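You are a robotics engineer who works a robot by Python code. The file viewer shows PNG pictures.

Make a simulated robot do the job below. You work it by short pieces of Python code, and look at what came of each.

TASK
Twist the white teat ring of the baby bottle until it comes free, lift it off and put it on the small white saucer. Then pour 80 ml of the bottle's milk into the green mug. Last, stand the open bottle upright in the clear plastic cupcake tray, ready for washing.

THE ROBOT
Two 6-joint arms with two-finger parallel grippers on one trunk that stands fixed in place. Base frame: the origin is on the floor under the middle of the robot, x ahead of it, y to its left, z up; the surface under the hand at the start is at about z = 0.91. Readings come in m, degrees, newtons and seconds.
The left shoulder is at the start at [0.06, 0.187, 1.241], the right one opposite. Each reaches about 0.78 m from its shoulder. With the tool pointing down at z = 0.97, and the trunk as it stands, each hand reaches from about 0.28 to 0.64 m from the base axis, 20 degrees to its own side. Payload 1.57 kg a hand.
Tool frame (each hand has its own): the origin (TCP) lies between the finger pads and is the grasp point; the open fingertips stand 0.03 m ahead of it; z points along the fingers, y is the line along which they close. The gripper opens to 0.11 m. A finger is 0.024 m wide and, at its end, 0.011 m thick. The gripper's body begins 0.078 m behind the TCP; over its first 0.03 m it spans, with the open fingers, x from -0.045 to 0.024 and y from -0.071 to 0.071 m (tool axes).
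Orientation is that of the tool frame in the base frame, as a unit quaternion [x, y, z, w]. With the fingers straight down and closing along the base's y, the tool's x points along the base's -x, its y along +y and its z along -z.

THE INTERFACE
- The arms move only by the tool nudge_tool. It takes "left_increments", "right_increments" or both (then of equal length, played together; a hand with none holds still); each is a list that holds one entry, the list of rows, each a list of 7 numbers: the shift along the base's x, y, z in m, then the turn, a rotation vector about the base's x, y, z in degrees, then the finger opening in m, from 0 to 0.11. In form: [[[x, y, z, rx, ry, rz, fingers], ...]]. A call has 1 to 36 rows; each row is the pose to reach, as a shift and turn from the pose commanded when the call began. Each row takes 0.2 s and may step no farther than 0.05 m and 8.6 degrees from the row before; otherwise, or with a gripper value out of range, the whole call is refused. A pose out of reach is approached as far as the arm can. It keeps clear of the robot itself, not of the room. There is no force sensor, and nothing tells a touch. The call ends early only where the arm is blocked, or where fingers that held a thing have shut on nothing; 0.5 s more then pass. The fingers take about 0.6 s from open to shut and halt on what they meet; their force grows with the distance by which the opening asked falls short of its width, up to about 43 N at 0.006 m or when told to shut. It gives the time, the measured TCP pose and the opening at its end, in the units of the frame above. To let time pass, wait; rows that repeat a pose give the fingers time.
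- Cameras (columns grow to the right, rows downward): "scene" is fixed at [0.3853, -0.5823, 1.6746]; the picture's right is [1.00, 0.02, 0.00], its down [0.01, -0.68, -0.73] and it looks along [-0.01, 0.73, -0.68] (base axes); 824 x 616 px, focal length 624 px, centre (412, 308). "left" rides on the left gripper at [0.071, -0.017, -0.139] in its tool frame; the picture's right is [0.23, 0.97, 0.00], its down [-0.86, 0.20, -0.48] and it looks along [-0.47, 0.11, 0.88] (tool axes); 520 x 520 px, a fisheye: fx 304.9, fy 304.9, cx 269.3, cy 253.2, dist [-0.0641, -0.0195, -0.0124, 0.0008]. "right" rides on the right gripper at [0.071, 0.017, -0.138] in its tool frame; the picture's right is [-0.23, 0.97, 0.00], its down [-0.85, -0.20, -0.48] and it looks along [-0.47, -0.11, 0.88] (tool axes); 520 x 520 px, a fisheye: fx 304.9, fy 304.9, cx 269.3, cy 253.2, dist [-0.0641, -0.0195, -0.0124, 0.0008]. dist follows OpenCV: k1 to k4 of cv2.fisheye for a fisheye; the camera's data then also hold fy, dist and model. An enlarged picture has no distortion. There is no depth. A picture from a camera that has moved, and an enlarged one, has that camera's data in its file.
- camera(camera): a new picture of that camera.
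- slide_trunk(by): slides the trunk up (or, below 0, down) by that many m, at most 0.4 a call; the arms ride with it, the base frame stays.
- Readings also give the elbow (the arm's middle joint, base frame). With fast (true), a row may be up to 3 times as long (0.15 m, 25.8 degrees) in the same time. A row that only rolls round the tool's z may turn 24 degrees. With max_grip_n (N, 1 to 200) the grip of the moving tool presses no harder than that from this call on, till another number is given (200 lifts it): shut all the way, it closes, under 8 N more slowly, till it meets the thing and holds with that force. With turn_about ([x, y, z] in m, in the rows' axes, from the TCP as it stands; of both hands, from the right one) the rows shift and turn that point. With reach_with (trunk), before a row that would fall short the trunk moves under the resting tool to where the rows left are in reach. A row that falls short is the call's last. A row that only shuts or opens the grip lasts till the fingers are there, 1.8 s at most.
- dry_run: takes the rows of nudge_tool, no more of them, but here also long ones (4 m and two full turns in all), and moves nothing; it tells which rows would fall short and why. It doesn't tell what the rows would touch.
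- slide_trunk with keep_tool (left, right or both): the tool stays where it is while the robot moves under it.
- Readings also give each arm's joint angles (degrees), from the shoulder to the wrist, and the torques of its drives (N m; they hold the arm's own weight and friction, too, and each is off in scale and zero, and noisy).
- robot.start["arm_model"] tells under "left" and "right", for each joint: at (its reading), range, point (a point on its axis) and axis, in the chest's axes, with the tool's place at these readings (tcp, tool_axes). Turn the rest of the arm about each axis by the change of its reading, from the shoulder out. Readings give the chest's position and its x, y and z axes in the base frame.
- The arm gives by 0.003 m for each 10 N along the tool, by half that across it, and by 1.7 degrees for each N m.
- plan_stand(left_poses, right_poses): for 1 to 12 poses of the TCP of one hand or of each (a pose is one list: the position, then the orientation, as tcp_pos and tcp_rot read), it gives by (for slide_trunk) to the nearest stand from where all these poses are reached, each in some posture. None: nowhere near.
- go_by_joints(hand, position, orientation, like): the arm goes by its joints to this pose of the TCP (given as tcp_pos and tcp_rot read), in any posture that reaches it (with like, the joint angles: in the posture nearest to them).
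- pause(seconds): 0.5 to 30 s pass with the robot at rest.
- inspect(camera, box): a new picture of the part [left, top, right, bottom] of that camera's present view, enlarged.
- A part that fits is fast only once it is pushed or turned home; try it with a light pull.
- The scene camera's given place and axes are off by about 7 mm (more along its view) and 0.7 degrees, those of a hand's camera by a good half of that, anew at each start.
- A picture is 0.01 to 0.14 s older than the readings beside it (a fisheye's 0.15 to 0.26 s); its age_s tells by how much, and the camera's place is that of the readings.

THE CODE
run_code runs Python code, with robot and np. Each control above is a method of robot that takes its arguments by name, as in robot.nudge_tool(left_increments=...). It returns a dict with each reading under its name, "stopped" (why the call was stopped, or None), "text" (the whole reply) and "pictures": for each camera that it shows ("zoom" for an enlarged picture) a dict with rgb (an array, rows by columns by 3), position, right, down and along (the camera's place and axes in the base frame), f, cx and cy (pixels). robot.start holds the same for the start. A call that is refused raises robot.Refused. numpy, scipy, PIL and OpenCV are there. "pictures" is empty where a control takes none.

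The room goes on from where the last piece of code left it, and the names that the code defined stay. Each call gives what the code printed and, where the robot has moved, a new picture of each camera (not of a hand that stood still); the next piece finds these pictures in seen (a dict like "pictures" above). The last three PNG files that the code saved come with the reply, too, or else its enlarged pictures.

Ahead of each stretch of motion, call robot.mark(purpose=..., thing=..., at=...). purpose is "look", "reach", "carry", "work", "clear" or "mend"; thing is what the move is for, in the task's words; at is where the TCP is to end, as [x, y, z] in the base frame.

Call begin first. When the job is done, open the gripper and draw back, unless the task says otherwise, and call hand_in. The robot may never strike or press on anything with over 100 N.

Request:
begin()

```text
The code runs in /workdir/runs/start0.
time: 0.0
left_tcp_pos: [0.388, 0.2649, 1.337]
left_tcp_rot: [-0.001, 1.0, 0.0, 0.0]
left_width: 0.1103
left_joint angles: [13.0, 11.9, 0.0, 70.1, -0.1, 97.9, -13.0]
left_joint torques: [0.0, -8.64, -0.48, -3.88, 0.05, -0.04, -0.02]
left_elbow: [0.1491, 0.2056, 1.5134]
right_tcp_pos: [0.4512, -0.0795, 1.3071]
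right_tcp_rot: [-0.001, 1.0, 0.001, -0.002]
right_width: 0.1101
right_joint angles: [-15.3, 27.1, 0.0, 53.9, 0.0, 98.9, 15.3]
right_joint torques: [0.1, -11.68, -0.38, -3.99, 0.0, 0.1, 0.14]
right_elbow: [0.215, -0.1438, 1.4823]
trunk travel left (down, up): [-0.769, 0.221]
chest position: [0.0006, 0.0004, 1.2403]
chest axes: [[1.0, 0.0, -0.0012], [0.0, 1.0, -0.0005], [0.0012, 0.0005, 1.0]]
at 0 s; pictures: scene, right, left
```

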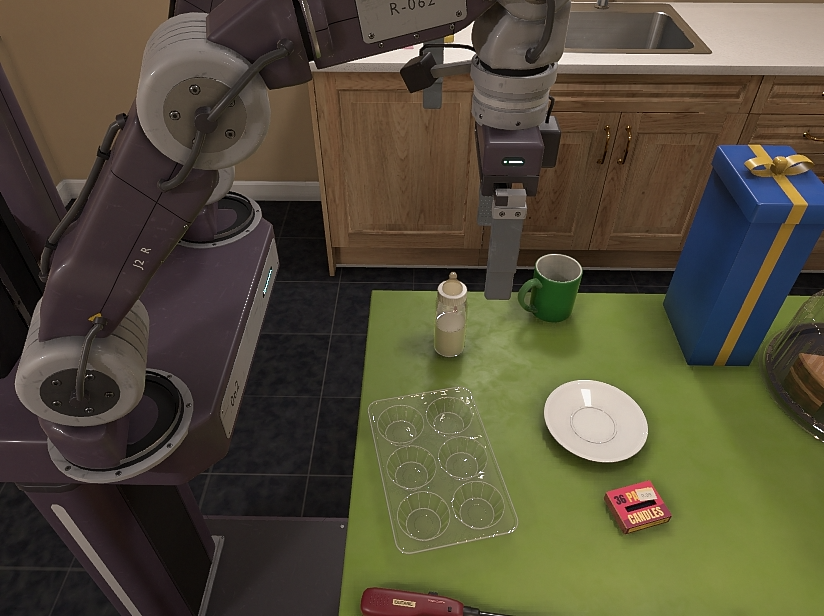

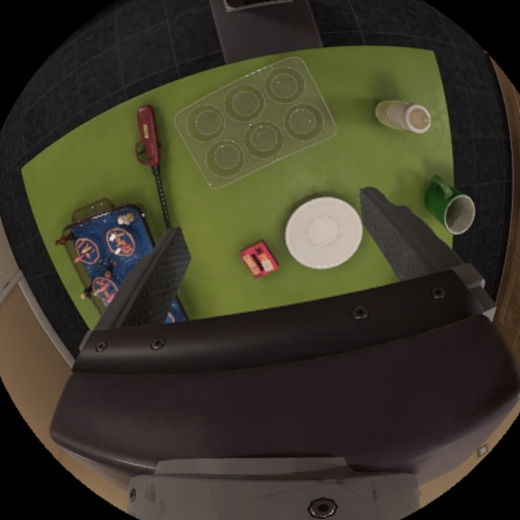

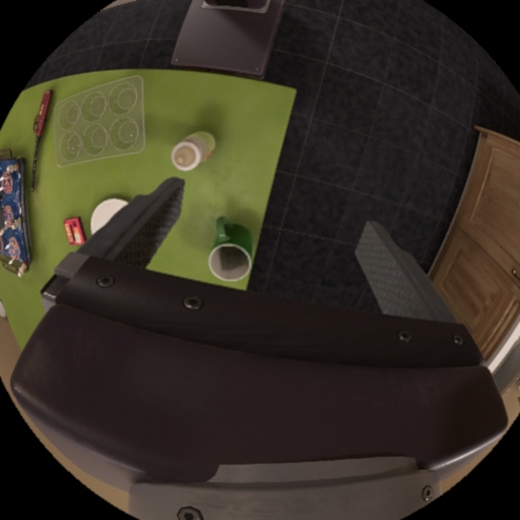

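```python
import json
st=robot.start
print(st.keys())
for k,v in st.items():
    if k not in('pictures',): print(k, v)
for c,p in st['pictures'].items():
    print(c,{k:v for k,v in p.items() if k!='rgb'})
z1=robot.inspect(camera='scene',box=[400,260,505,365])
print({k:v for k,v in z1['pictures']['zoom'].items() if k!='rgb'}, z1['pictures']['zoom']['rgb'].shape)
z2=robot.inspect(camera='scene',box=[495,235,600,340])
z3=robot.inspect(camera='scene',box=[350,370,540,560])
```

```text
dict_keys(['stopped', 'text', 'time', 'left_tcp_pos', 'left_tcp_rot', 'left_width', 'left_joint angles', 'left_joint torques', 'left_elbow', 'right_tcp_pos', 'right_tcp_rot', 'right_width', 'right_joint angles', 'right_joint torques', 'right_elbow', 'trunk travel left (down, up)', 'chest position', 'chest axes', 'pictures', 'arm_model'])
stopped None
text time: 0.0
left_tcp_pos: [0.388, 0.2649, 1.337]
left_tcp_rot: [-0.001, 1.0, 0.0, 0.0]
left_width: 0.1103
left_joint angles: [13.0, 11.9, 0.0, 70.1, -0.1, 97.9, -13.0]
left_joint torques: [0.0, -8.64, -0.48, -3.88, 0.05, -0.04, -0.02]
left_elbow: [0.1491, 0.2056, 1.5134]
right_tcp_pos: [0.4512, -0.0795, 1.3071]
right_tcp_rot: [-0.001, 1.0, 0.001, -0.002]
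right_width: 0.1101
right_joint angles: [-15.3, 27.1, 0.0, 53.9, 0.0, 98.9, 15.3]
right_joint torques: [0.1, -11.68, -0.38, -3.99, 0.0, 0.1, 0.14]
right_elbow: [0.215, -0.1438, 1.4823]
trunk travel left (down, up): [-0.769, 0.221]
chest position: [0.0006, 0.0004, 1.2403]
chest axes: [[1.0, 0.0, -0.0012], [0.0, 1.0, -0.0005], [0.0012, 0.0005, 1.0]]
time 0.0
left_tcp_pos [0.388, 0.2649, 1.337]
left_tcp_rot [-0.001, 1.0, 0.0, 0.0]
left_width 0.1103
left_joint angles [13.0, 11.9, 0.0, 70.1, -0.1, 97.9, -13.0]
left_joint torques [0.0, -8.64, -0.48, -3.88, 0.05, -0.04, -0.02]
left_elbow [0.1491, 0.2056, 1.5134]
right_tcp_pos [0.4512, -0.0795, 1.3071]
right_tcp_rot [-0.001, 1.0, 0.001, -0.002]
right_width 0.1101
right_joint angles [-15.3, 27.1, 0.0, 53.9, 0.0, 98.9, 15.3]
right_joint torques [0.1, -11.68, -0.38, -3.99, 0.0, 0.1, 0.14]
right_elbow [0.215, -0.1438, 1.4823]
trunk travel left (down, up) [-0.769, 0.221]
chest position [0.0006, 0.0004, 1.2403]
chest axes [[1.0, 0.0, -0.0012], [0.0, 1.0, -0.0005], [0.0012, 0.0005, 1.0]]
arm_model {'left': {'at': [13.05, 11.93, 0.0, 70.11, -0.1, 97.91, -13.03], 'range': [[-129.0, 129.0], [-18.0, 155.0], [0.0, 0.0], [2.0, 147.0], [-164.0, 164.0], [-55.0, 115.0], [-172.0, 172.0]], 'point': [[0.0587, 0.1868, -0.0995], [0.0585, 0.1868, 0.0005], [0.0757, 0.1907, 0.0844], [0.1476, 0.2074, 0.2732], [0.2206, 0.2243, 0.3175], [0.3855, 0.2625, 0.3414], [0.3856, 0.2627, 0.2714]], 'axis': [[-0.0012, -0.0005, 1.0], [-0.2258, 0.9742, 0.0002], [0.0, 0.0, 0.0], [-0.2258, 0.9742, 0.0002], [-0.9646, -0.2235, -0.1397], [-0.226, 0.9741, 0.002], [-0.0016, -0.0024, 1.0]], 'slides': [False, False, False, False, False, False, False], 'tcp': [0.3858, 0.2631, 0.0984], 'tool_axes': [[-1.0, -0.0006, -0.0016], [-0.0006, 1.0, 0.0024], [0.0016, 0.0024, -1.0]]}, 'right':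 {'at': [-15.3, 27.15, 0.0, 53.95, 0.0, 98.91, 15.3], 'range': [[-129.0, 129.0], [-18.0, 155.0], [0.0, 0.0], [2.0, 147.0], [-164.0, 164.0], [-55.0, 115.0], [-172.0, 172.0]], 'point': [[0.0587, -0.1879, -0.0997], [0.0585, -0.188, 0.0003], [0.0962, -0.1777, 0.0766], [0.2127, -0.1458, 0.2395], [0.2843, -0.1262, 0.285], [0.4471, -0.0817, 0.3117], [0.4471, -0.0817, 0.2417]], 'axis': [[0.0012, 0.0005, -1.0], [-0.2639, 0.9645, 0.0001], [0.0, 0.0, 0.0], [-0.2639, 0.9645, 0.0001], [0.9527, 0.2607, 0.156], [-0.2639, 0.9645, 0.0001], [0.0012, 0.0004, -1.0]], 'slides': [False, False, False, False, False, False, False], 'tcp': [0.4474, -0.0816, 0.0687], 'tool_axes': [[-1.0, 0.0, -0.0012], [0.0, 1.0, 0.0004], [0.0012, 0.0004, -1.0]]}}
scene {'position': array([ 0.3853, -0.5823,  1.6746]), 'right': array([0.9999, 0.0162, 0.    ]), 'down': array([ 0.0111, -0.6815, -0.7317]), 'along': array([-0.0119,  0.7316, -0.6816]), 'f': 623.9, 'cx': 412.0, 'cy': 308.0, 'age_s': 0.041}
right {'position': array([ 0.3793, -0.0641,  1.4463]), 'right': array([ 2.294e-01,  9.734e-01, -4.000e-04]), 'down': array([ 0.8555, -0.2014,  0.477 ]), 'along': array([ 0.4643, -0.1097, -0.8789]), 'f': 304.9, 'cx': 269.3, 'cy': 253.2, 'fy': 304.9, 'dist': array([-0.0641, -0.0195, -0.0124,  0.0008]), 'model': 'fisheye', 'age_s': 0.188}
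left {'position': array([0.318 , 0.2483, 1.4756]), 'right': array([-0.2276,  0.9737,  0.0019]), 'down': array([0.8557, 0.199 , 0.4778]), 'along': array([ 0.4649,  0.1104, -0.8785]), 'f': 304.9, 'cx': 269.3, 'cy': 253.2, 'fy': 304.9, 'dist': array([-0.0641, -0.0195, -0.0124,  0.0008]), 'model': 'fisheye', 'age_s': 0.193}
{'position': array([ 0.3853, -0.5823,  1.6746]), 'right': array([0.9999, 0.0162, 0.    ]), 'down': array([ 0.0111, -0.6815, -0.7317]), 'along': array([-0.0119,  0.7316, -0.6816]), 'f': 3660.5, 'cx': 174.4, 'cy': 281.6, 'age_s': 0.041} (616, 824, 3)
at 0 s; pictures: 002_zoom.png, 003_zoom.png, 004_zoom.png
```

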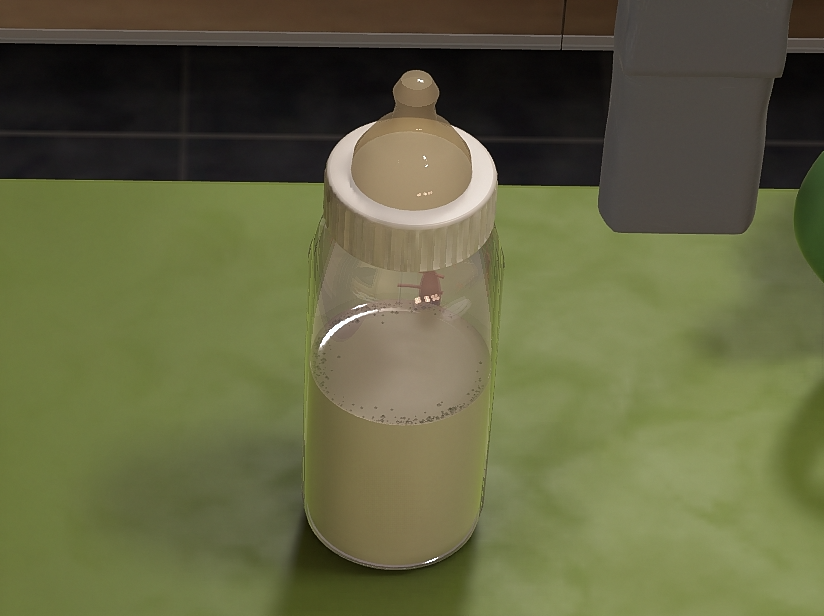

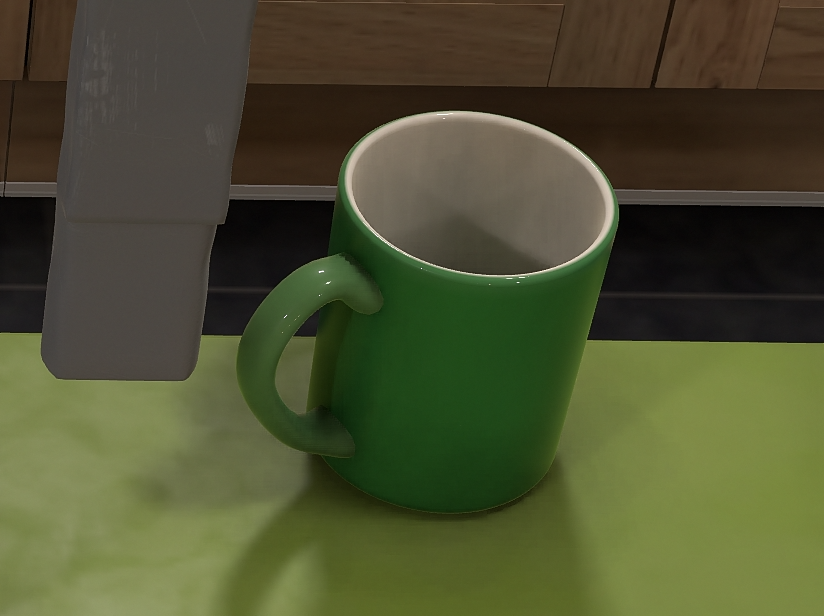

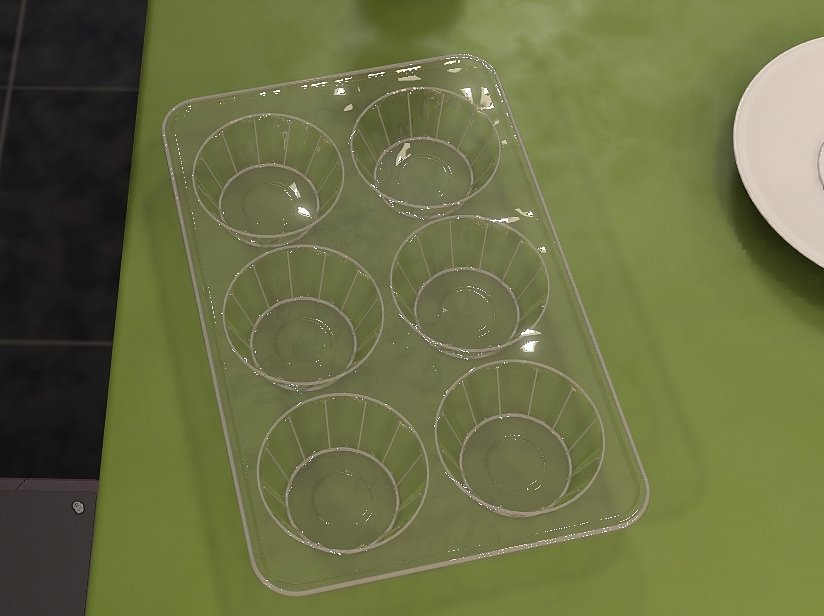

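```python
import cv2
from scipy.spatial.transform import Rotation as Rot
from PIL import Image
def ray(p,u,v):
    if p.get('model')=='fisheye':
        K=np.array([[p['f'],0,p['cx']],[0,p['fy'],p['cy']],[0,0,1]])
        x,y=cv2.fisheye.undistortPoints(np.array([[[u,v]]],float),K,np.array(p['dist'])).ravel()
    else:
        x=(u-p['cx'])/p['f'];y=(v-p['cy'])/p['f']
    d=x*np.array(p['right'])+y*np.array(p['down'])+np.array(p['along'])
    return np.array(p['position']),d/np.linalg.norm(d)
def onz(p,u,v,z):
    o,d=ray(p,u,v);return o+d*(z-o[2])/d[2]
def proj(p,P):
    P=np.atleast_2d(P)-np.array(p['position'])
    c=np.stack([P@np.array(p[k]) for k in('right','down','along')],1)
    if p.get('model')=='fisheye':
        r=np.hypot(c[:,0],c[:,1]);th=np.arctan2(r,c[:,2]);k=p['dist']
        td=th*(1+k[0]*th**2+k[1]*th**4+k[2]*th**6+k[3]*th**8)
        return np.stack([p['cx']+p['f']*td*c[:,0]/r,p['cy']+p['fy']*td*c[:,1]/r],1)
    return np.stack([p['cx']+p['f']*c[:,0]/c[:,2],p['cy']+p['f']*c[:,1]/c[:,2]],1)
def tri(obs):
    A=np.zeros((3,3));b=np.zeros(3);R=[]
    for p,u,v in obs:
        o,d=ray(p,u,v);M=np.eye(3)-np.outer(d,d);A+=M;b+=M@o;R.append((M,o))
    P=np.linalg.solve(A,b)
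    return P,[round(float(np.linalg.norm(M@(P-o))),4) for M,o in R]
def zoom(cam,box): return robot.inspect(camera=cam,box=box)['pictures']['zoom']
Z1,Z2,Z3=[z['pictures']['zoom'] for z in(z1,z2,z3)]
ZL=zoom('left',[155,110,235,190])
ZR=zoom('right',[365,80,445,160])
ZLm=zoom('left',[190,205,275,290])
```

```text
at 0 s; pictures: 005_zoom.png, 006_zoom.png, 007_zoom.png
```

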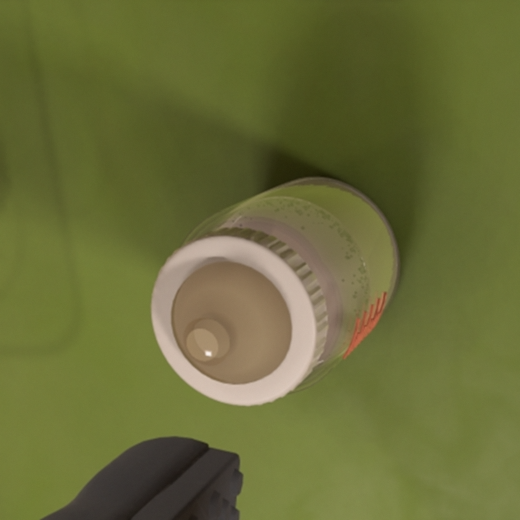

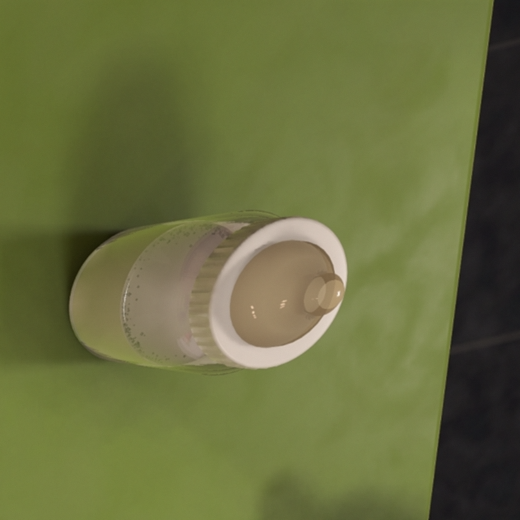

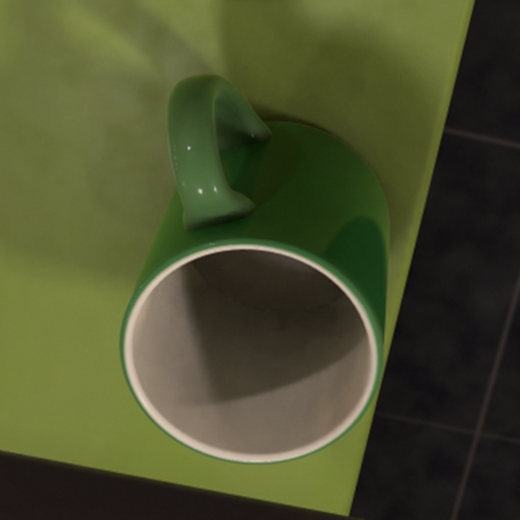

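```python
print('ring top',tri([(Z1,412,170.5),(ZL,234,321),(ZR,280,293)]))
print('hands only',tri([(ZL,234,321),(ZR,280,293)]))
print('teat',tri([(Z1,416,88),(ZL,208,341),(ZR,325,293)]))
ZRm=zoom('right',[410,165,490,245])
ZRs=zoom('right',[275,185,370,280])
ZSs=zoom('scene',[535,365,660,475])
print(ZL['f'],ZR['f'])
```

```text
ring top (array([0.42772531, 0.14594421, 1.03662171]), [0.0085, 0.0094, 0.0022])
hands only (array([0.42292873, 0.14567738, 1.03939746]), [0.0052, 0.0052])
teat (array([0.42775603, 0.14603709, 1.06438423]), [0.0083, 0.0091, 0.0017])
1512.3 1054.5
at 0 s; pictures: 008_zoom.png, 009_zoom.png, 010_zoom.png
```

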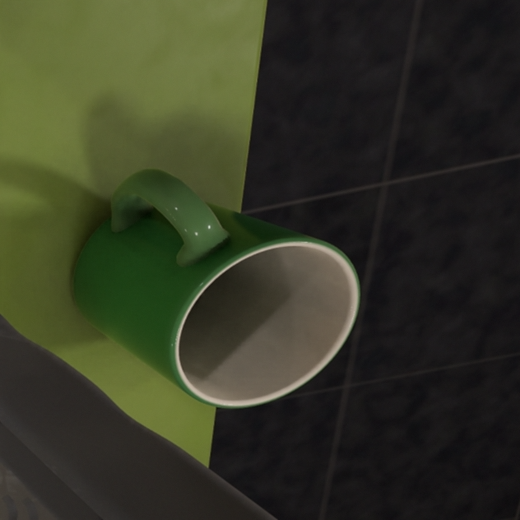

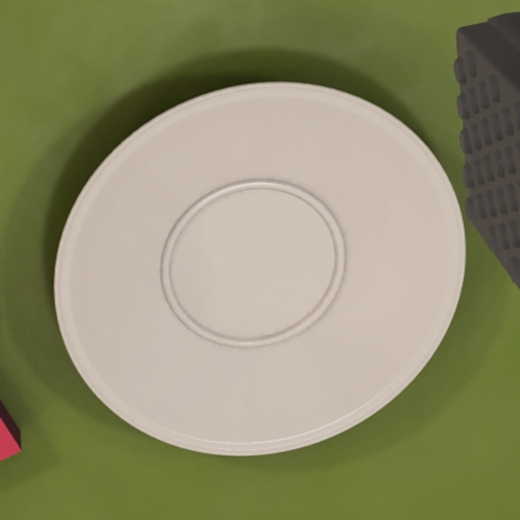

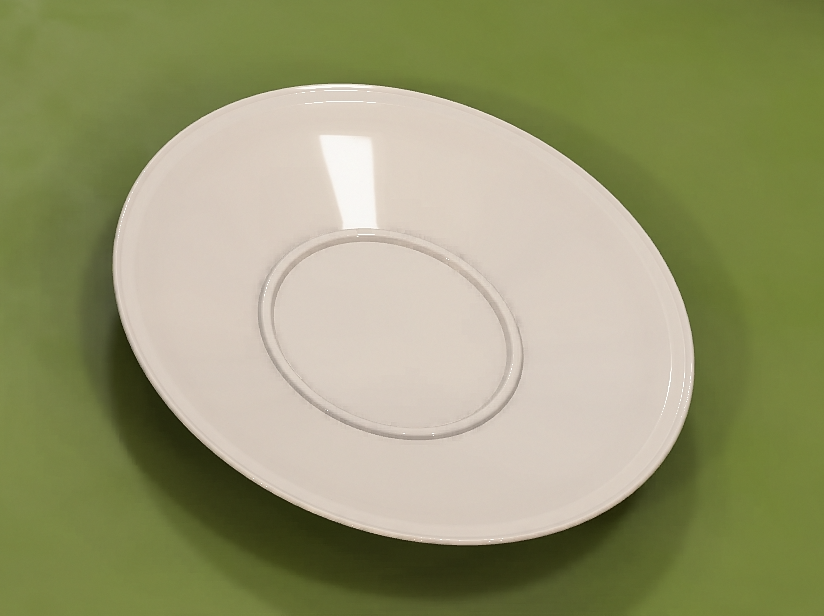

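```python
ZRt=zoom('right',[170,40,345,215])
ZLt=zoom('left',[45,65,160,180])
ZSg=zoom('scene',[560,130,824,460])
```

```text
at 0 s; pictures: 011_zoom.png, 012_zoom.png, 013_zoom.png
```

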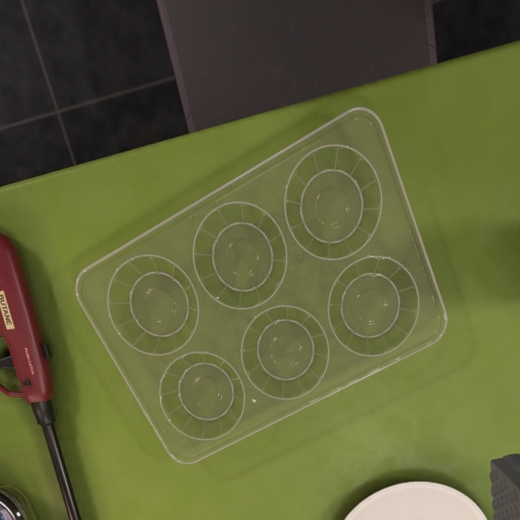

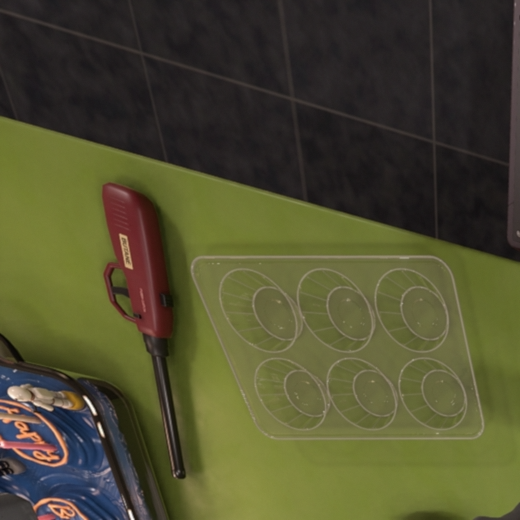

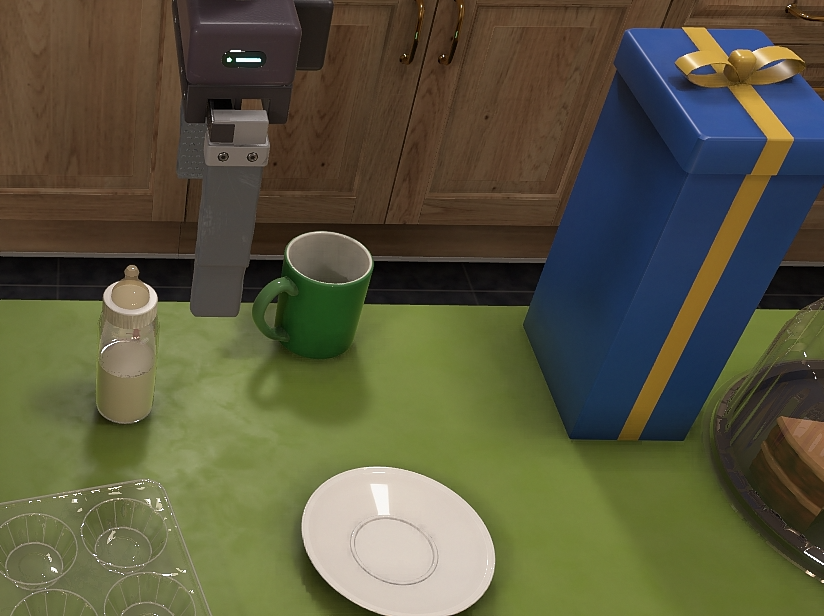

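```python
FL1=zoom('left',[145,165,205,225]);FL2=zoom('left',[345,210,405,270])
FR1=zoom('right',[150,215,210,275]);FR2=zoom('right',[345,175,405,235])
FS1=zoom('scene',[460,215,560,315]);FS2=zoom('scene',[385,30,485,130])
Image.fromarray(np.vstack([np.hstack([FL1['rgb'],FL2['rgb']]),np.hstack([FR1['rgb'],FR2['rgb']])])).save('f.png')
Image.fromarray(FS1['rgb']).save('f1.png');Image.fromarray(FS2['rgb']).save('f2.png')
def tool(s,h): return np.array(s[h+'_tcp_pos']),Rot.from_quat(s[h+'_tcp_rot']).as_matrix()
for n,p,h,sg in[('FL1',FL1,'left',-1),('FL2',FL2,'left',1),('FR1',FR1,'right',-1),('FR2',FR2,'right',1),('FS1',FS1,'right',-1),('FS1',FS1,'right',1),('FS2',FS2,'left',-1),('FS2',FS2,'left',1)]:
    t,R=tool(st,h)
    print(n,sg,proj(p,[t+R@np.array([x,sg*y,0.03]) for y in(0.055,0.066) for x in(-0.012,0.012)]).round(0).tolist())
```

```text
FL1 -1 [[309.0, 474.0], [332.0, 228.0], [191.0, 449.0], [205.0, 200.0]]
FL2 1 [[46.0, 390.0], [134.0, 175.0], [149.0, 412.0], [243.0, 199.0]]
FR1 -1 [[372.0, 367.0], [283.0, 155.0], [269.0, 389.0], [175.0, 179.0]]
FR2 1 [[140.0, 418.0], [117.0, 175.0], [258.0, 393.0], [243.0, 147.0]]
FS1 -1 [[356.0, 487.0], [201.0, 485.0], [362.0, 535.0], [206.0, 533.0]]
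FS1 1 [[300.0, 71.0], [164.0, 70.0], [295.0, 35.0], [160.0, 33.0]]
FS2 -1 [[398.0, 459.0], [287.0, 458.0], [399.0, 481.0], [287.0, 481.0]]
FS2 1 [[394.0, 253.0], [292.0, 252.0], [393.0, 234.0], [293.0, 234.0]]
at 0 s; pictures: f.png, f1.png, f2.png
```

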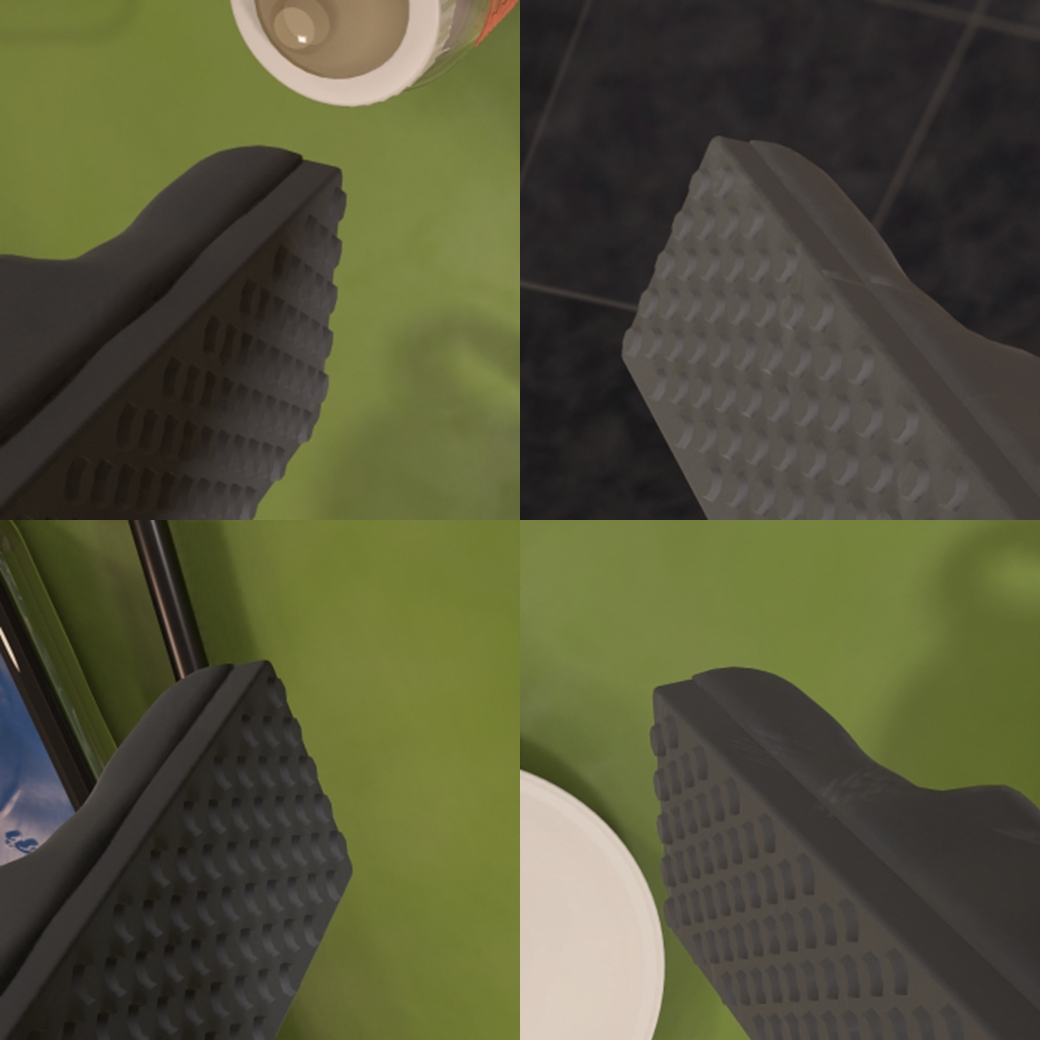

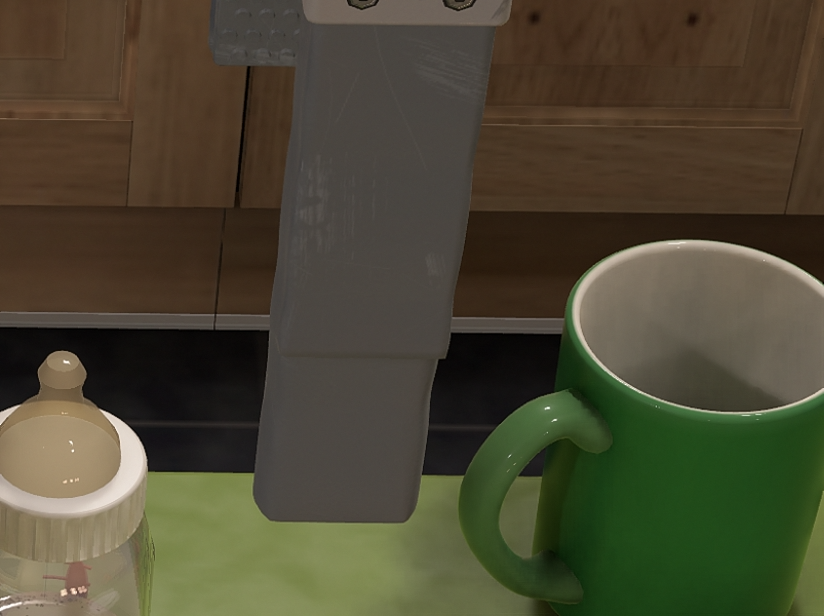

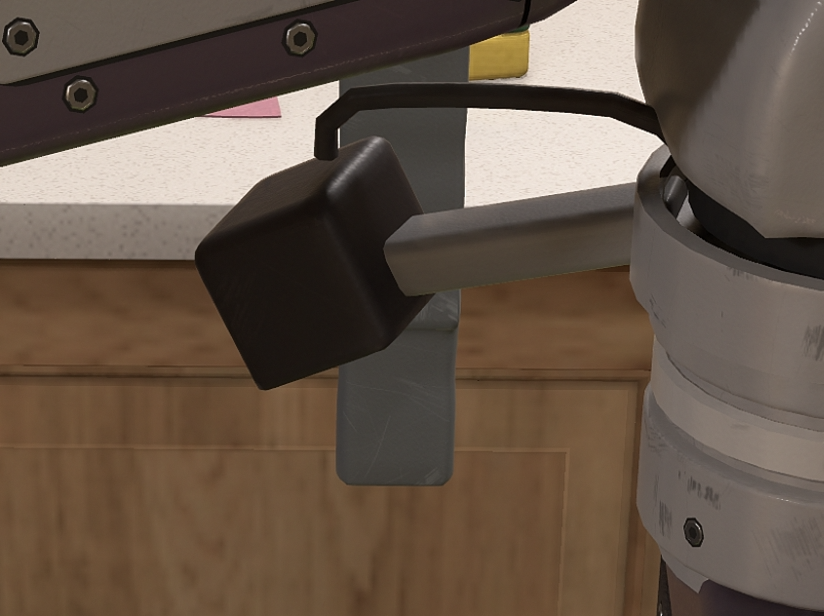

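```python
from scipy.optimize import least_squares
def tag(p,cam,s):
    p['cam']=cam
    p['Rm']=np.stack([st['pictures']['scene'][k] for k in('right','down','along')],1) if cam=='scene' else tool(s,cam)[1]
    p['s']={k:v for k,v in s.items() if k!='pictures'}
    return p
for p in(Z1,Z2,Z3,ZSs,ZSg,FS1,FS2,st['pictures']['scene']):tag(p,'scene',st)
for p in(ZL,ZLm,ZLt,FL1,FL2,st['pictures']['left']):tag(p,'left',st)
for p in(ZR,ZRm,ZRs,ZRt,FR1,FR2,st['pictures']['right']):tag(p,'right',st)
CAL={c:np.zeros(6) for c in('scene','left','right')}
def cor(p,cal=None):
    e=(cal or CAL)[p['cam']];q=dict(p)
    Rr=Rot.from_rotvec(p['Rm']@e[3:]).as_matrix()
    q['position']=np.array(p['position'])+p['Rm']@e[:3]
    for k in('right','down','along'):q[k]=Rr@np.array(p[k])
    return q
ANG=np.linspace(0,2*np.pi,120,endpoint=False)
def circ(c,r,R=np.eye(3)): return np.array(c)+r*(np.cos(ANG)[:,None]*R[:,0]+np.sin(ANG)[:,None]*R[:,1])
# name:(radius for bbox-centre model, obs)
PTS={'ring':(0.021,[(Z1,412,170.5),(ZL,234,321),(ZR,279,293)]),
'teat':(0,[(Z1,416,90),(ZL,208,341),(ZR,325,293)]),
'mug':(0.04,[(Z2,479,194),(ZLm,251,353),(ZRm,267,323.5)]),
'sauc':(0.03,[(ZSs,390.5,334),(ZRs,254,263.5)]),
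'saucrim':(0.075,[(ZSs,403.5,314),(ZRs,260,269)])}
t3=dict(Ab=(269,201),At=(268,180),Bb=(423,173),Bt=(425,152.5),Cb=(304,341),Ct=(303,317.5),Db=(467,310),Dt=(469.5,286.5),Eb=(342.5,499.5),Et=(343,473),Fb=(516,464),Ft=(519.5,438))
tr=dict(Ab=(331.5,206.5),At=(333.5,202),Bb=(370.5,307),Bt=(374,306),Cb=(242.5,256.5),Ct=(240,255.5),Db=(285.5,350.5),Dt=(285,352.5),Eb=(159.5,304),Et=(153,305),Fb=(205.5,391.5),Ft=(202,395.5))
tl=dict(Ab=(424.5,313),At=(413,310),Bb=(442.5,393),Bt=(433,393.5),Cb=(350,313),Ct=(336,310),Db=(374,393),Dt=(362,394),Eb=(275,313),Et=(260,310.5),Fb=(305.5,393.5),Ft=(291,394))
for k in t3: PTS[k]=(0.022 if k[1]=='b' else 0.033,[(Z3,*t3[k]),(ZRt,*tr[k]),(ZLt,*tl[k])])
# pad corners: pic,hand,sx,sy,u,v,sigma(m)
PAD=[(FL1,'left',1,-1,341,170,.0004),(FL1,'left',-1,-1,313,430,.001),(FL2,'left',1,1,194,138,.0004),(FL2,'left',-1,1,102,358,.0006),
(FR1,'right',1,-1,268,141,.0004),(FR1,'right',-1,-1,352,352,.0006),(FR2,'right',1,1,134,168,.0004),(FR2,'right',-1,1,150,415,.001),(FS1,'right',1,1,213,66,.001)]
TIP=[(FS1,'right',-1,337,522),(FS2,'left',-1,395,486)]
def bundle(PTS,PAD,TIP,verbose=True):
    names=list(PTS);cams=list(CAL)
    x0=np.concatenate([np.concatenate([CAL[c] for c in cams]),[.0115,.0006,.0295,.009]]+[tri(PTS[n][1])[0] for n in names])
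    def res(x,show=False):
        cal={c:x[6*i:6*i+6] for i,c in enumerate(cams)};px,py,pz,ty=x[18:22];r=[]
        r+=list(cal['scene']/np.array([.004,.004,.007,.007,.007,.007]))
        for c in('left','right'):r+=list(cal[c]/np.array([.0025,.0025,.003,.0045,.0045,.0045]))
        r+=[(px-.0115)/.001,(py-.0006)/.0007,(pz-.0295)/.0007,(ty-.009)/.002]
        for i,n in enumerate(names):
            P=x[22+3*i:25+3*i];rad,obs=PTS[n];rr=[]
            for p,u,v in obs:
                q=cor(p,cal)
                if rad: uv=proj(q,circ(P,rad));uv=(uv.min(0)+uv.max(0))/2
                else: uv=proj(q,P)[0]
                d=np.linalg.norm(P-q['position']);sg=np.hypot(1.0,0.0007*q['f']/d)
                r+=list((uv-[u,v])/sg);rr+=list((uv-[u,v])*d/q['f']*1000)
            if show:print(n,P.round(4),np.round(rr,1))
        for p,h,sx,sy,u,v,sg in PAD:
            t,R=tool(p['s'],h);P=t+R@np.array([sx*px,sy*(p['s'][h+'_width']/2+py),pz]);q=cor(p,cal)
            e=(proj(q,P)[0]-[u,v])*np.linalg.norm(P-q['position'])/q['f'];r+=list(e/sg)
            if show:print('pad',h,p['cam'],(e*1000).round(1))
        for p,h,sy,u,v in TIP:
            t,R=tool(p['s'],h);P=t+R@np.array([0,sy*(p['s'][h+'_width']/2+ty),.03]);q=cor(p,cal)
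            e=(proj(q,P)[0]-[u,v])*np.linalg.norm(P-q['position'])/q['f'];r+=list(e/.001)
            if show:print('tip',h,(e*1000).round(1))
        return np.array(r)
    s=least_squares(res,x0,x_scale=1e-3,loss='soft_l1',f_scale=1.5)
    if verbose:res(s.x,True)
    for i,c in enumerate(cams):CAL[c]=s.x[6*i:6*i+6];print(c,(CAL[c][:3]*1000).round(1),np.degrees(CAL[c][3:]).round(2))
    print(s.x[18:22])
    return {n:s.x[22+3*i:25+3*i] for i,n in enumerate(names)}
W=bundle(PTS,PAD,TIP)
```

```text
ring [0.4257 0.1448 1.0396] [-0.   0.1 -0.1  0.2  0.1 -0.2]
teat [0.4254 0.145  1.0669] [-0.2  0.1 -0.   0.2  0.  -0. ]
mug [0.6104 0.2428 1.0057] [ 0.3 -0.1 -0.  -0.3  0.1 -0. ]
sauc [ 0.6372 -0.0156  0.9157] [ 0. -0. -0. -0.]
saucrim [ 0.6369 -0.016   0.9299] [ 0. -0. -0. -0.]
Ab [ 0.3503 -0.0333  0.9125] [ 0.1  0.3  0.9 -0.4 -0.8  0.2]
At [ 0.3498 -0.0339  0.9307] [-0.1 -0.2 -0.6  0.2  0.5  0.1]
Bb [ 0.4213 -0.0169  0.9138] [ 0.6  0.1  0.2 -1.1 -0.4  0.2]
Bt [ 0.4211 -0.0173  0.9312] [ 0.2 -0.4 -1.2  0.   0.9 -0.2]
Cb [ 0.3675 -0.1057  0.9126] [-0.3  0.   0.2  0.3 -0.1  0.1]
Ct [ 0.3673 -0.1061  0.9321] [-0.1 -0.  -0.1 -0.1  0.   0.4]
Db [ 0.4385 -0.089   0.913 ] [ 0.1  0.  -0.1 -0.3 -0.   0.2]
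Dt [ 0.4386 -0.0892  0.9323] [ 0.1 -0.1 -0.3  0.   0.3 -0.3]
Eb [ 0.3847 -0.1782  0.9127] [-0.2 -0.2 -1.   0.5  0.9 -0. ]
Et [ 0.3847 -0.1775  0.9328] [-0.2  0.2  0.7 -0.  -0.6  0.2]
Fb [ 0.4558 -0.1612  0.9124] [-0.1 -0.  -0.1  0.4  0.2 -0.4]
Ft [ 0.4557 -0.1609  0.9332] [-0.1  0.   0.2  0.2 -0.1 -0.2]
pad left left [-0.2  0.1]
pad left left [ 0.2 -0.5]
pad left left [ 0.1 -0.1]
pad left left [-0.2  0. ]
pad right right [ 0.  -0.1]
pad right right [0.2 0.2]
pad right right [-0.1  0.1]
pad right right [ 0.2 -0.2]
pad right scene [0.4 0.3]
tip right [-0.   0.3]
tip left [-0.7 -0.2]
scene [-6.   1.9 -3.7] [ 0.16 -0.27 -0.17]
left [-5.1 -2.7  2.3] [-0.17 -0.31 -0.24]
right [-1.7 -0.4 -0.5] [ 0.21  0.25 -0.71]
[0.01192687 0.00098078 0.02942    0.00860039]
at 0 s; pictures: none, as the robot has not moved
```

```python
def zm(cam,box,s,n=1):
    ps=[zoom(cam,box) for i in range(n)];p=ps[0]
    if n>1:p['rgb']=np.mean([q['rgb'] for q in ps],0).astype(np.uint8)
    return tag(p,cam,s)
def crop(p,box,k,name,lines=(),gain=1.0):
    l,t,r,b=box;im=cv2.resize(np.ascontiguousarray(p['rgb'][t:b,l:r]),None,fx=k,fy=k,interpolation=cv2.INTER_CUBIC)
    im=np.clip(im*gain,0,255).astype(np.uint8)
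    for L in lines:
        uv=(proj(cor(p),L)-[l,t])*k
        for a in uv:cv2.circle(im,(int(round(a[0])),int(round(a[1]))),1,(0,120,255),-1)
    if name:Image.fromarray(im).save(name)
    return im
B=W['ring'][:2].copy()
def near_circle(p,uL,uR,uB,vB,C):
    pass
q=cor(Z1)
def rz(q,u,v,C):
    o,d=ray(q,u,v);t=((C-o[:2])@d[:2])/(d[:2]@d[:2]);P=o+t*d;n=np.array([d[1],-d[0]]);n/=np.linalg.norm(n)
    return round(float((P[:2]-C)@n),4),round(float(P[2]),4)
for uv in[(324,180),(497,185),(324,212),(496,220),(308,262),(504,262),(304,380),(494,385),(303,505),(482,510),(311,365),(490,368)]:print(uv,rz(q,*uv,B))
crop(Z1,[270,50,540,330],4,'a.png');crop(Z1,[270,300,540,590],4,'b.png')
for n,p,uv in[('mug',ZLm,(120,345)),('mug',ZLm,(383,358)),('mug',ZLm,(132,345)),('mug',ZLm,(371,358)),('Bb',Z3,(374,173)),('Bt',Z3,(350,152)),('sauc',ZRs,(170,265)),('saucrim',ZRs,(54,280))]:
    print(n,np.linalg.norm(onz(cor(p),*uv,W[n][2])-W[n]))
print('gift',onz(cor(ZSg),524,326,.911),onz(cor(ZSg),570,438,.911))
print('table',[onz(cor(st['pictures']['scene']),*uv,.911).round(3) for uv in[(372,291),(340,615),(660,294)]])
```

```text
(324, 180) (-0.0231, 1.0351)
(497, 185) (0.0226, 1.0367)
(324, 212) (-0.0228, 1.0237)
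(496, 220) (0.0231, 1.0243)
(308, 262) (-0.0267, 1.0055)
(504, 262) (0.0261, 1.0095)
(304, 380) (-0.0267, 0.9608)
(494, 385) (0.0261, 0.9632)
(303, 505) (-0.0259, 0.9104)
(482, 510) (0.0256, 0.9128)
(311, 365) (-0.0249, 0.9667)
(490, 368) (0.0246, 0.9695)
mug 0.03946925539185152
mug 0.03986405198645899
mug 0.035873951043892606
mug 0.03623164811862996
Bb 0.023212329832828445
Bt 0.034388136836344216
sauc 0.0312304464375158
saucrim 0.07477665795350855
gift [0.81604293 0.25733185 0.911     ] [0.81658033 0.11151771 0.911     ]
table [array([0.285, 0.284, 0.911]), array([ 0.287, -0.295,  0.911]), array([0.818, 0.286, 0.911])]
at 0 s; pictures: a.png, b.png
```

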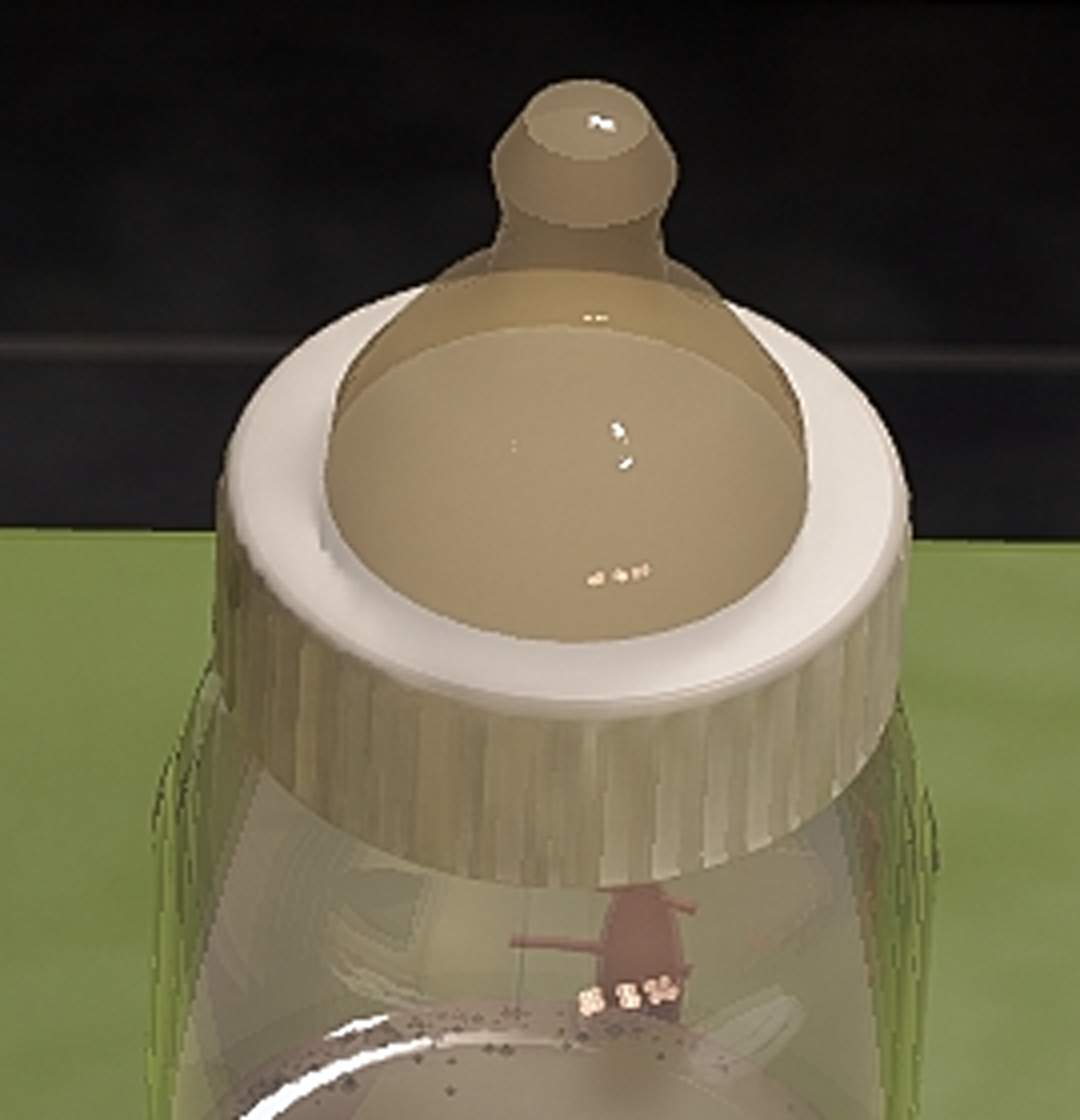

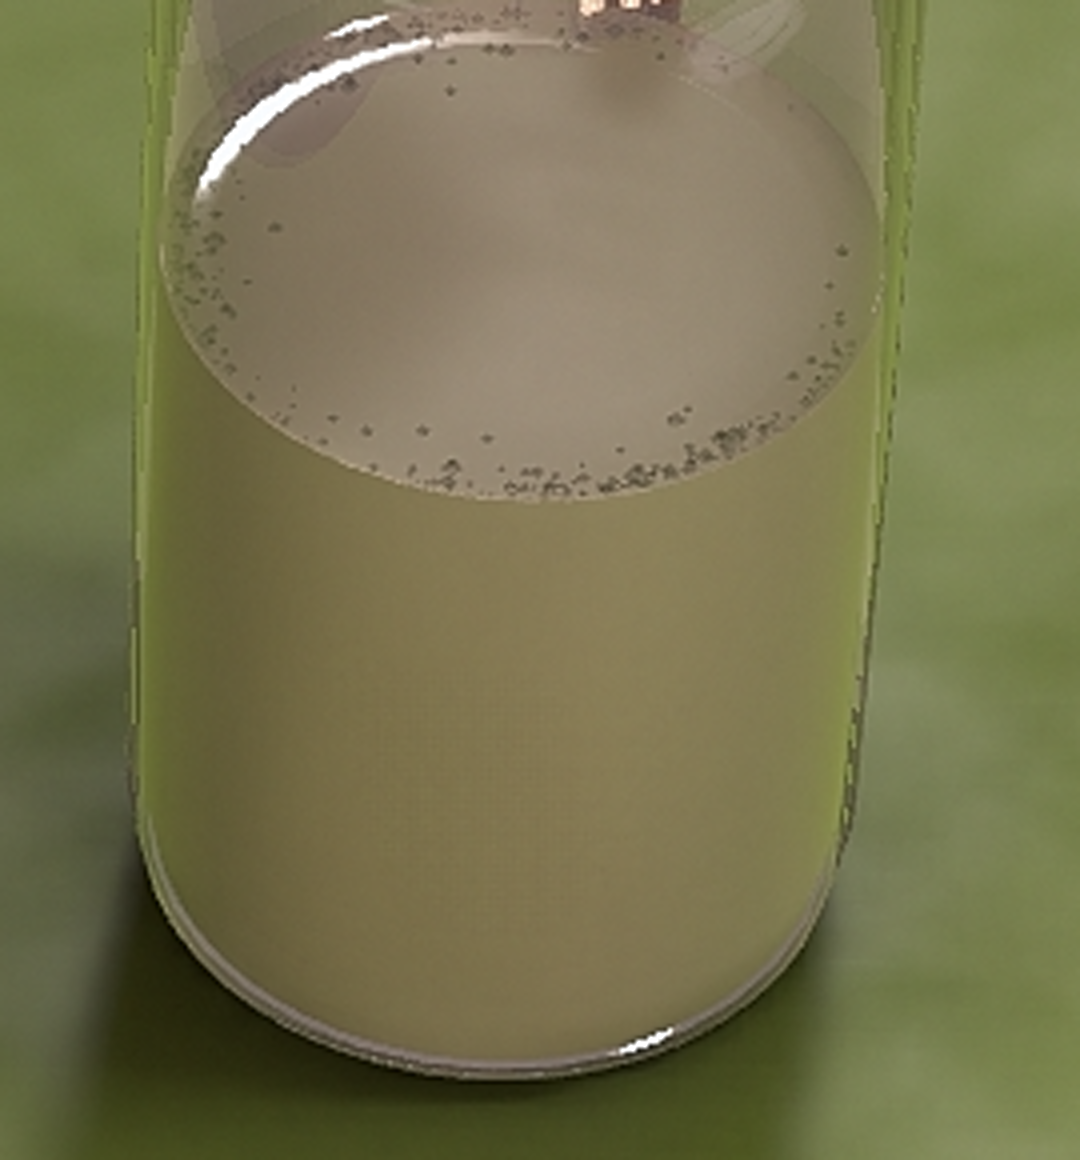

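```python
AM=st['arm_model']
def fk(h,qd,chest=(0.0006,0.0004,1.2403),pts=False):
    m=AM[h];R=np.eye(3);t=np.zeros(3);P=[]
    for i in range(7):
        p=np.array(m['point'][i]);P.append(R@p+t+chest)
        if i==2:continue
        a=np.array(m['axis'][i]);a=a/np.linalg.norm(a)
        Ri=Rot.from_rotvec(a*np.radians(qd[i]-m['at'][i])).as_matrix()
        t=t+R@(p-Ri@p);R=R@Ri
    T=R@np.array(m['tcp'])+t+chest;RR=R@np.array(m['tool_axes']).T
    return (T,RR,P) if pts else (T,RR)
IDX=[0,1,3,4,5,6]
def ik(h,T,R,q0,cz=1.2403):
    rg=np.array(AM[h]['range'])[IDX]
    def f(x):
        qd=np.zeros(7);qd[IDX]=x;t,r=fk(h,qd,np.array([.0006,.0004,cz]))
        return np.r_[(t-T)*5,Rot.from_matrix(r@R.T).as_rotvec()]
    s=least_squares(f,np.clip(np.array(q0,float)[IDX],rg[:,0]+.01,rg[:,1]-.01),bounds=(rg[:,0],rg[:,1]))
    qd=np.zeros(7);qd[IDX]=s.x;return qd,float(np.linalg.norm(s.fun))
def Rside(az,tilt,camup=True):
    a,t=np.radians([az,tilt]);z=np.array([np.cos(a)*np.cos(t),np.sin(a)*np.cos(t),-np.sin(t)])
    x=np.array([np.cos(a)*np.sin(t),np.sin(a)*np.sin(t),np.cos(t)])*(1 if camup else -1)
    return np.stack([x,np.cross(z,x),z],1)
def RV(v): return Rot.from_rotvec(np.radians(v)).as_matrix()
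Rdown=np.diag([-1.,1,-1])
np.set_printoptions(suppress=True,linewidth=160,precision=4)
for az in(-90,-75,-60):
  for tilt in(5,15):
    R=Rside(az,tilt);G=np.r_[B,0.975]
    q,e=ik('left',G,R,[30,80,0,90,90,90,-30]);q2,e2=ik('left',G,R,[30,80,0,90,-90,90,30])
    if e2<e:q,e=q2,e2
    print(az,tilt,'grasp',q.round(0),round(e,3))
    for n in('Ab','Bb'):
        qq,e=ik('left',np.r_[W[n][:2],0.98],R,q);print('    ',n,qq.round(0),round(e,3))
    ax=np.array([np.cos(np.radians(az)),np.sin(np.radians(az)),0])
    qq=q
    for th in(0,45,90,100):
        Rp=RV(-ax*th);lip=Rp@(np.array([0,0,0.062])+0.018*np.cross(-ax,[0,0,1]))
        T=np.r_[W['mug'][:2],1.025+(90-min(th,90))*.001]-lip
        qq,e=ik('left',T,Rp@R,qq);print('     pour',th,qq.round(0),round(e,3))
d=W['sauc'][:2]-[.059,-.188];d/=np.linalg.norm(d)
for lean in(8,10,12,14,16,18,20):
    R=RV(np.array([d[1],-d[0],0])*lean)@RV([0,0,np.degrees(np.arctan2(d[1],d[0]))])@Rdown
    T=np.r_[W['sauc'][:2]-0.004*d,0.922]-R[:,2]*0.032
    r=robot.plan_stand(right_poses=[list(T)+list(Rot.from_matrix(R).as_quat())])
    print(lean,R[:,2],T,r['text'][:200])
```

```text
-90 5 grasp [29. 89.  0. 68. 62. 96. 21.] 0.0
     Ab [  4.  81.   0. 106.  86.  85.  -7.] 0.0
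     Bb [ 6. 83.  0. 87. 83. 86. 10.] 0.0
     pour 0 [ 31.  98.   0.  14.  74. 103.  63.] 0.304
     pour 45 [ 32. 100.   0.  14.  71. 109. 105.] 0.264
     pour 90 [ 33. 101.   0.  14.  74. 112. 150.] 0.28
     pour 100 [ 32. 101.   0.  14.  75. 112. 161.] 0.284
-90 15 grasp [28. 80.  0. 78. 59. 86. 20.] 0.0
     Ab [  3.  72.   0. 113.  89.  75.  -6.] 0.0
     Bb [ 5. 75.  0. 95. 82. 76. 11.] 0.0
     pour 0 [ 30.  94.   0.  14.  66. 101.  63.] 0.259
     pour 45 [ 31.  97.   0.  14.  63. 110. 103.] 0.311
     pour 90 [ 31. 100.   0.  14.  70. 115. 149.] 0.399
     pour 100 [ 31. 100.   0.  15.  73. 115. 160.] 0.41
-75 5 grasp [32. 84.  0. 88. 72. 88.  8.] 0.0
     Ab [  3.  82.   0. 119. 103.  89. -20.] 0.0
     Bb [  6.  81.   0. 104. 100.  86.  -4.] 0.0
     pour 0 [ 32. 100.   0.  14.  79.  98.  64.] 0.11
     pour 45 [ 32. 103.   0.  14.  77. 104. 106.] 0.062
     pour 90 [ 32. 104.   0.  14.  80. 106. 150.] 0.077
     pour 100 [ 32. 103.   0.  14.  81. 107. 161.] 0.08
-75 15 grasp [31. 75.  0. 96. 72. 78.  9.] 0.0
     Ab [  2.  73.   0. 126. 108.  80. -19.] 0.0
     Bb [  4.  72.   0. 111. 102.  76.  -3.] 0.0
     pour 0 [31. 96.  0. 14. 71. 96. 66.] 0.069
     pour 45 [ 31.  99.   0.  14.  69. 105. 107.] 0.115
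     pour 90 [ 31. 102.   0.  14.  76. 109. 150.] 0.199
     pour 100 [ 31. 102.   0.  14.  79. 110. 161.] 0.209
-60 5 grasp [ 34.  82.   0. 104.  86.  85.  -5.] 0.0
     Ab [ -4.  86.   0. 129. 121. 104. -29.] 0.0
     Bb [  1.  81.   0. 117. 119.  94. -16.] 0.0
     pour 0 [32. 86.  0. 50. 85. 88. 45.] 0.0
     pour 45 [32. 84.  0. 59. 84. 90. 81.] 0.0
     pour 90 [ 32.  87.   0.  56.  85.  94. 127.] 0.0
     pour 100 [ 32.  86.   0.  56.  85.  95. 138.] 0.0
-60 15 grasp [ 33.  73.   0. 111.  88.  75.  -5.] 0.0
     Ab [ -6.  77.   0. 136. 128.  96. -27.] 0.0
     Bb [ -0.  73.   0. 123. 123.  84. -14.] 0.0
     pour 0 [31. 78.  0. 58. 79. 80. 46.] 0.0
     pour 45 [31. 85.  0. 48. 74. 91. 91.] 0.0
     pour 90 [ 31. 105.   0.  14.  82. 104. 150.] 0.007
     pour 100 [ 31. 105.   0.  14.  85. 104. 161.] 0.017
8 [ 0.1334  0.0398 -0.9903] [ 0.6291 -0.0181  0.9537] by: None
10 [ 0.1664  0.0496 -0.9848] [ 0.628  -0.0184  0.9535] by: None
12 [ 0.1992  0.0594 -0.9781] [ 0.6269 -0.0187  0.9533] by: None
14 [ 0.2318  0.0691 -0.9703] [ 0.6259 -0.019   0.953 ] by: None
16 [ 0.2642  0.0787 -0.9613] [ 0.6249 -0.0193  0.9528] by: None
18 [ 0.2961  0.0883 -0.9511] [ 0.6238 -0.0196  0.9524] by: None
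20 [ 0.3278  0.0977 -0.9397] [ 0.6228 -0.0199  0.9521] by: 0.0
at 0 s; pictures: scene
```

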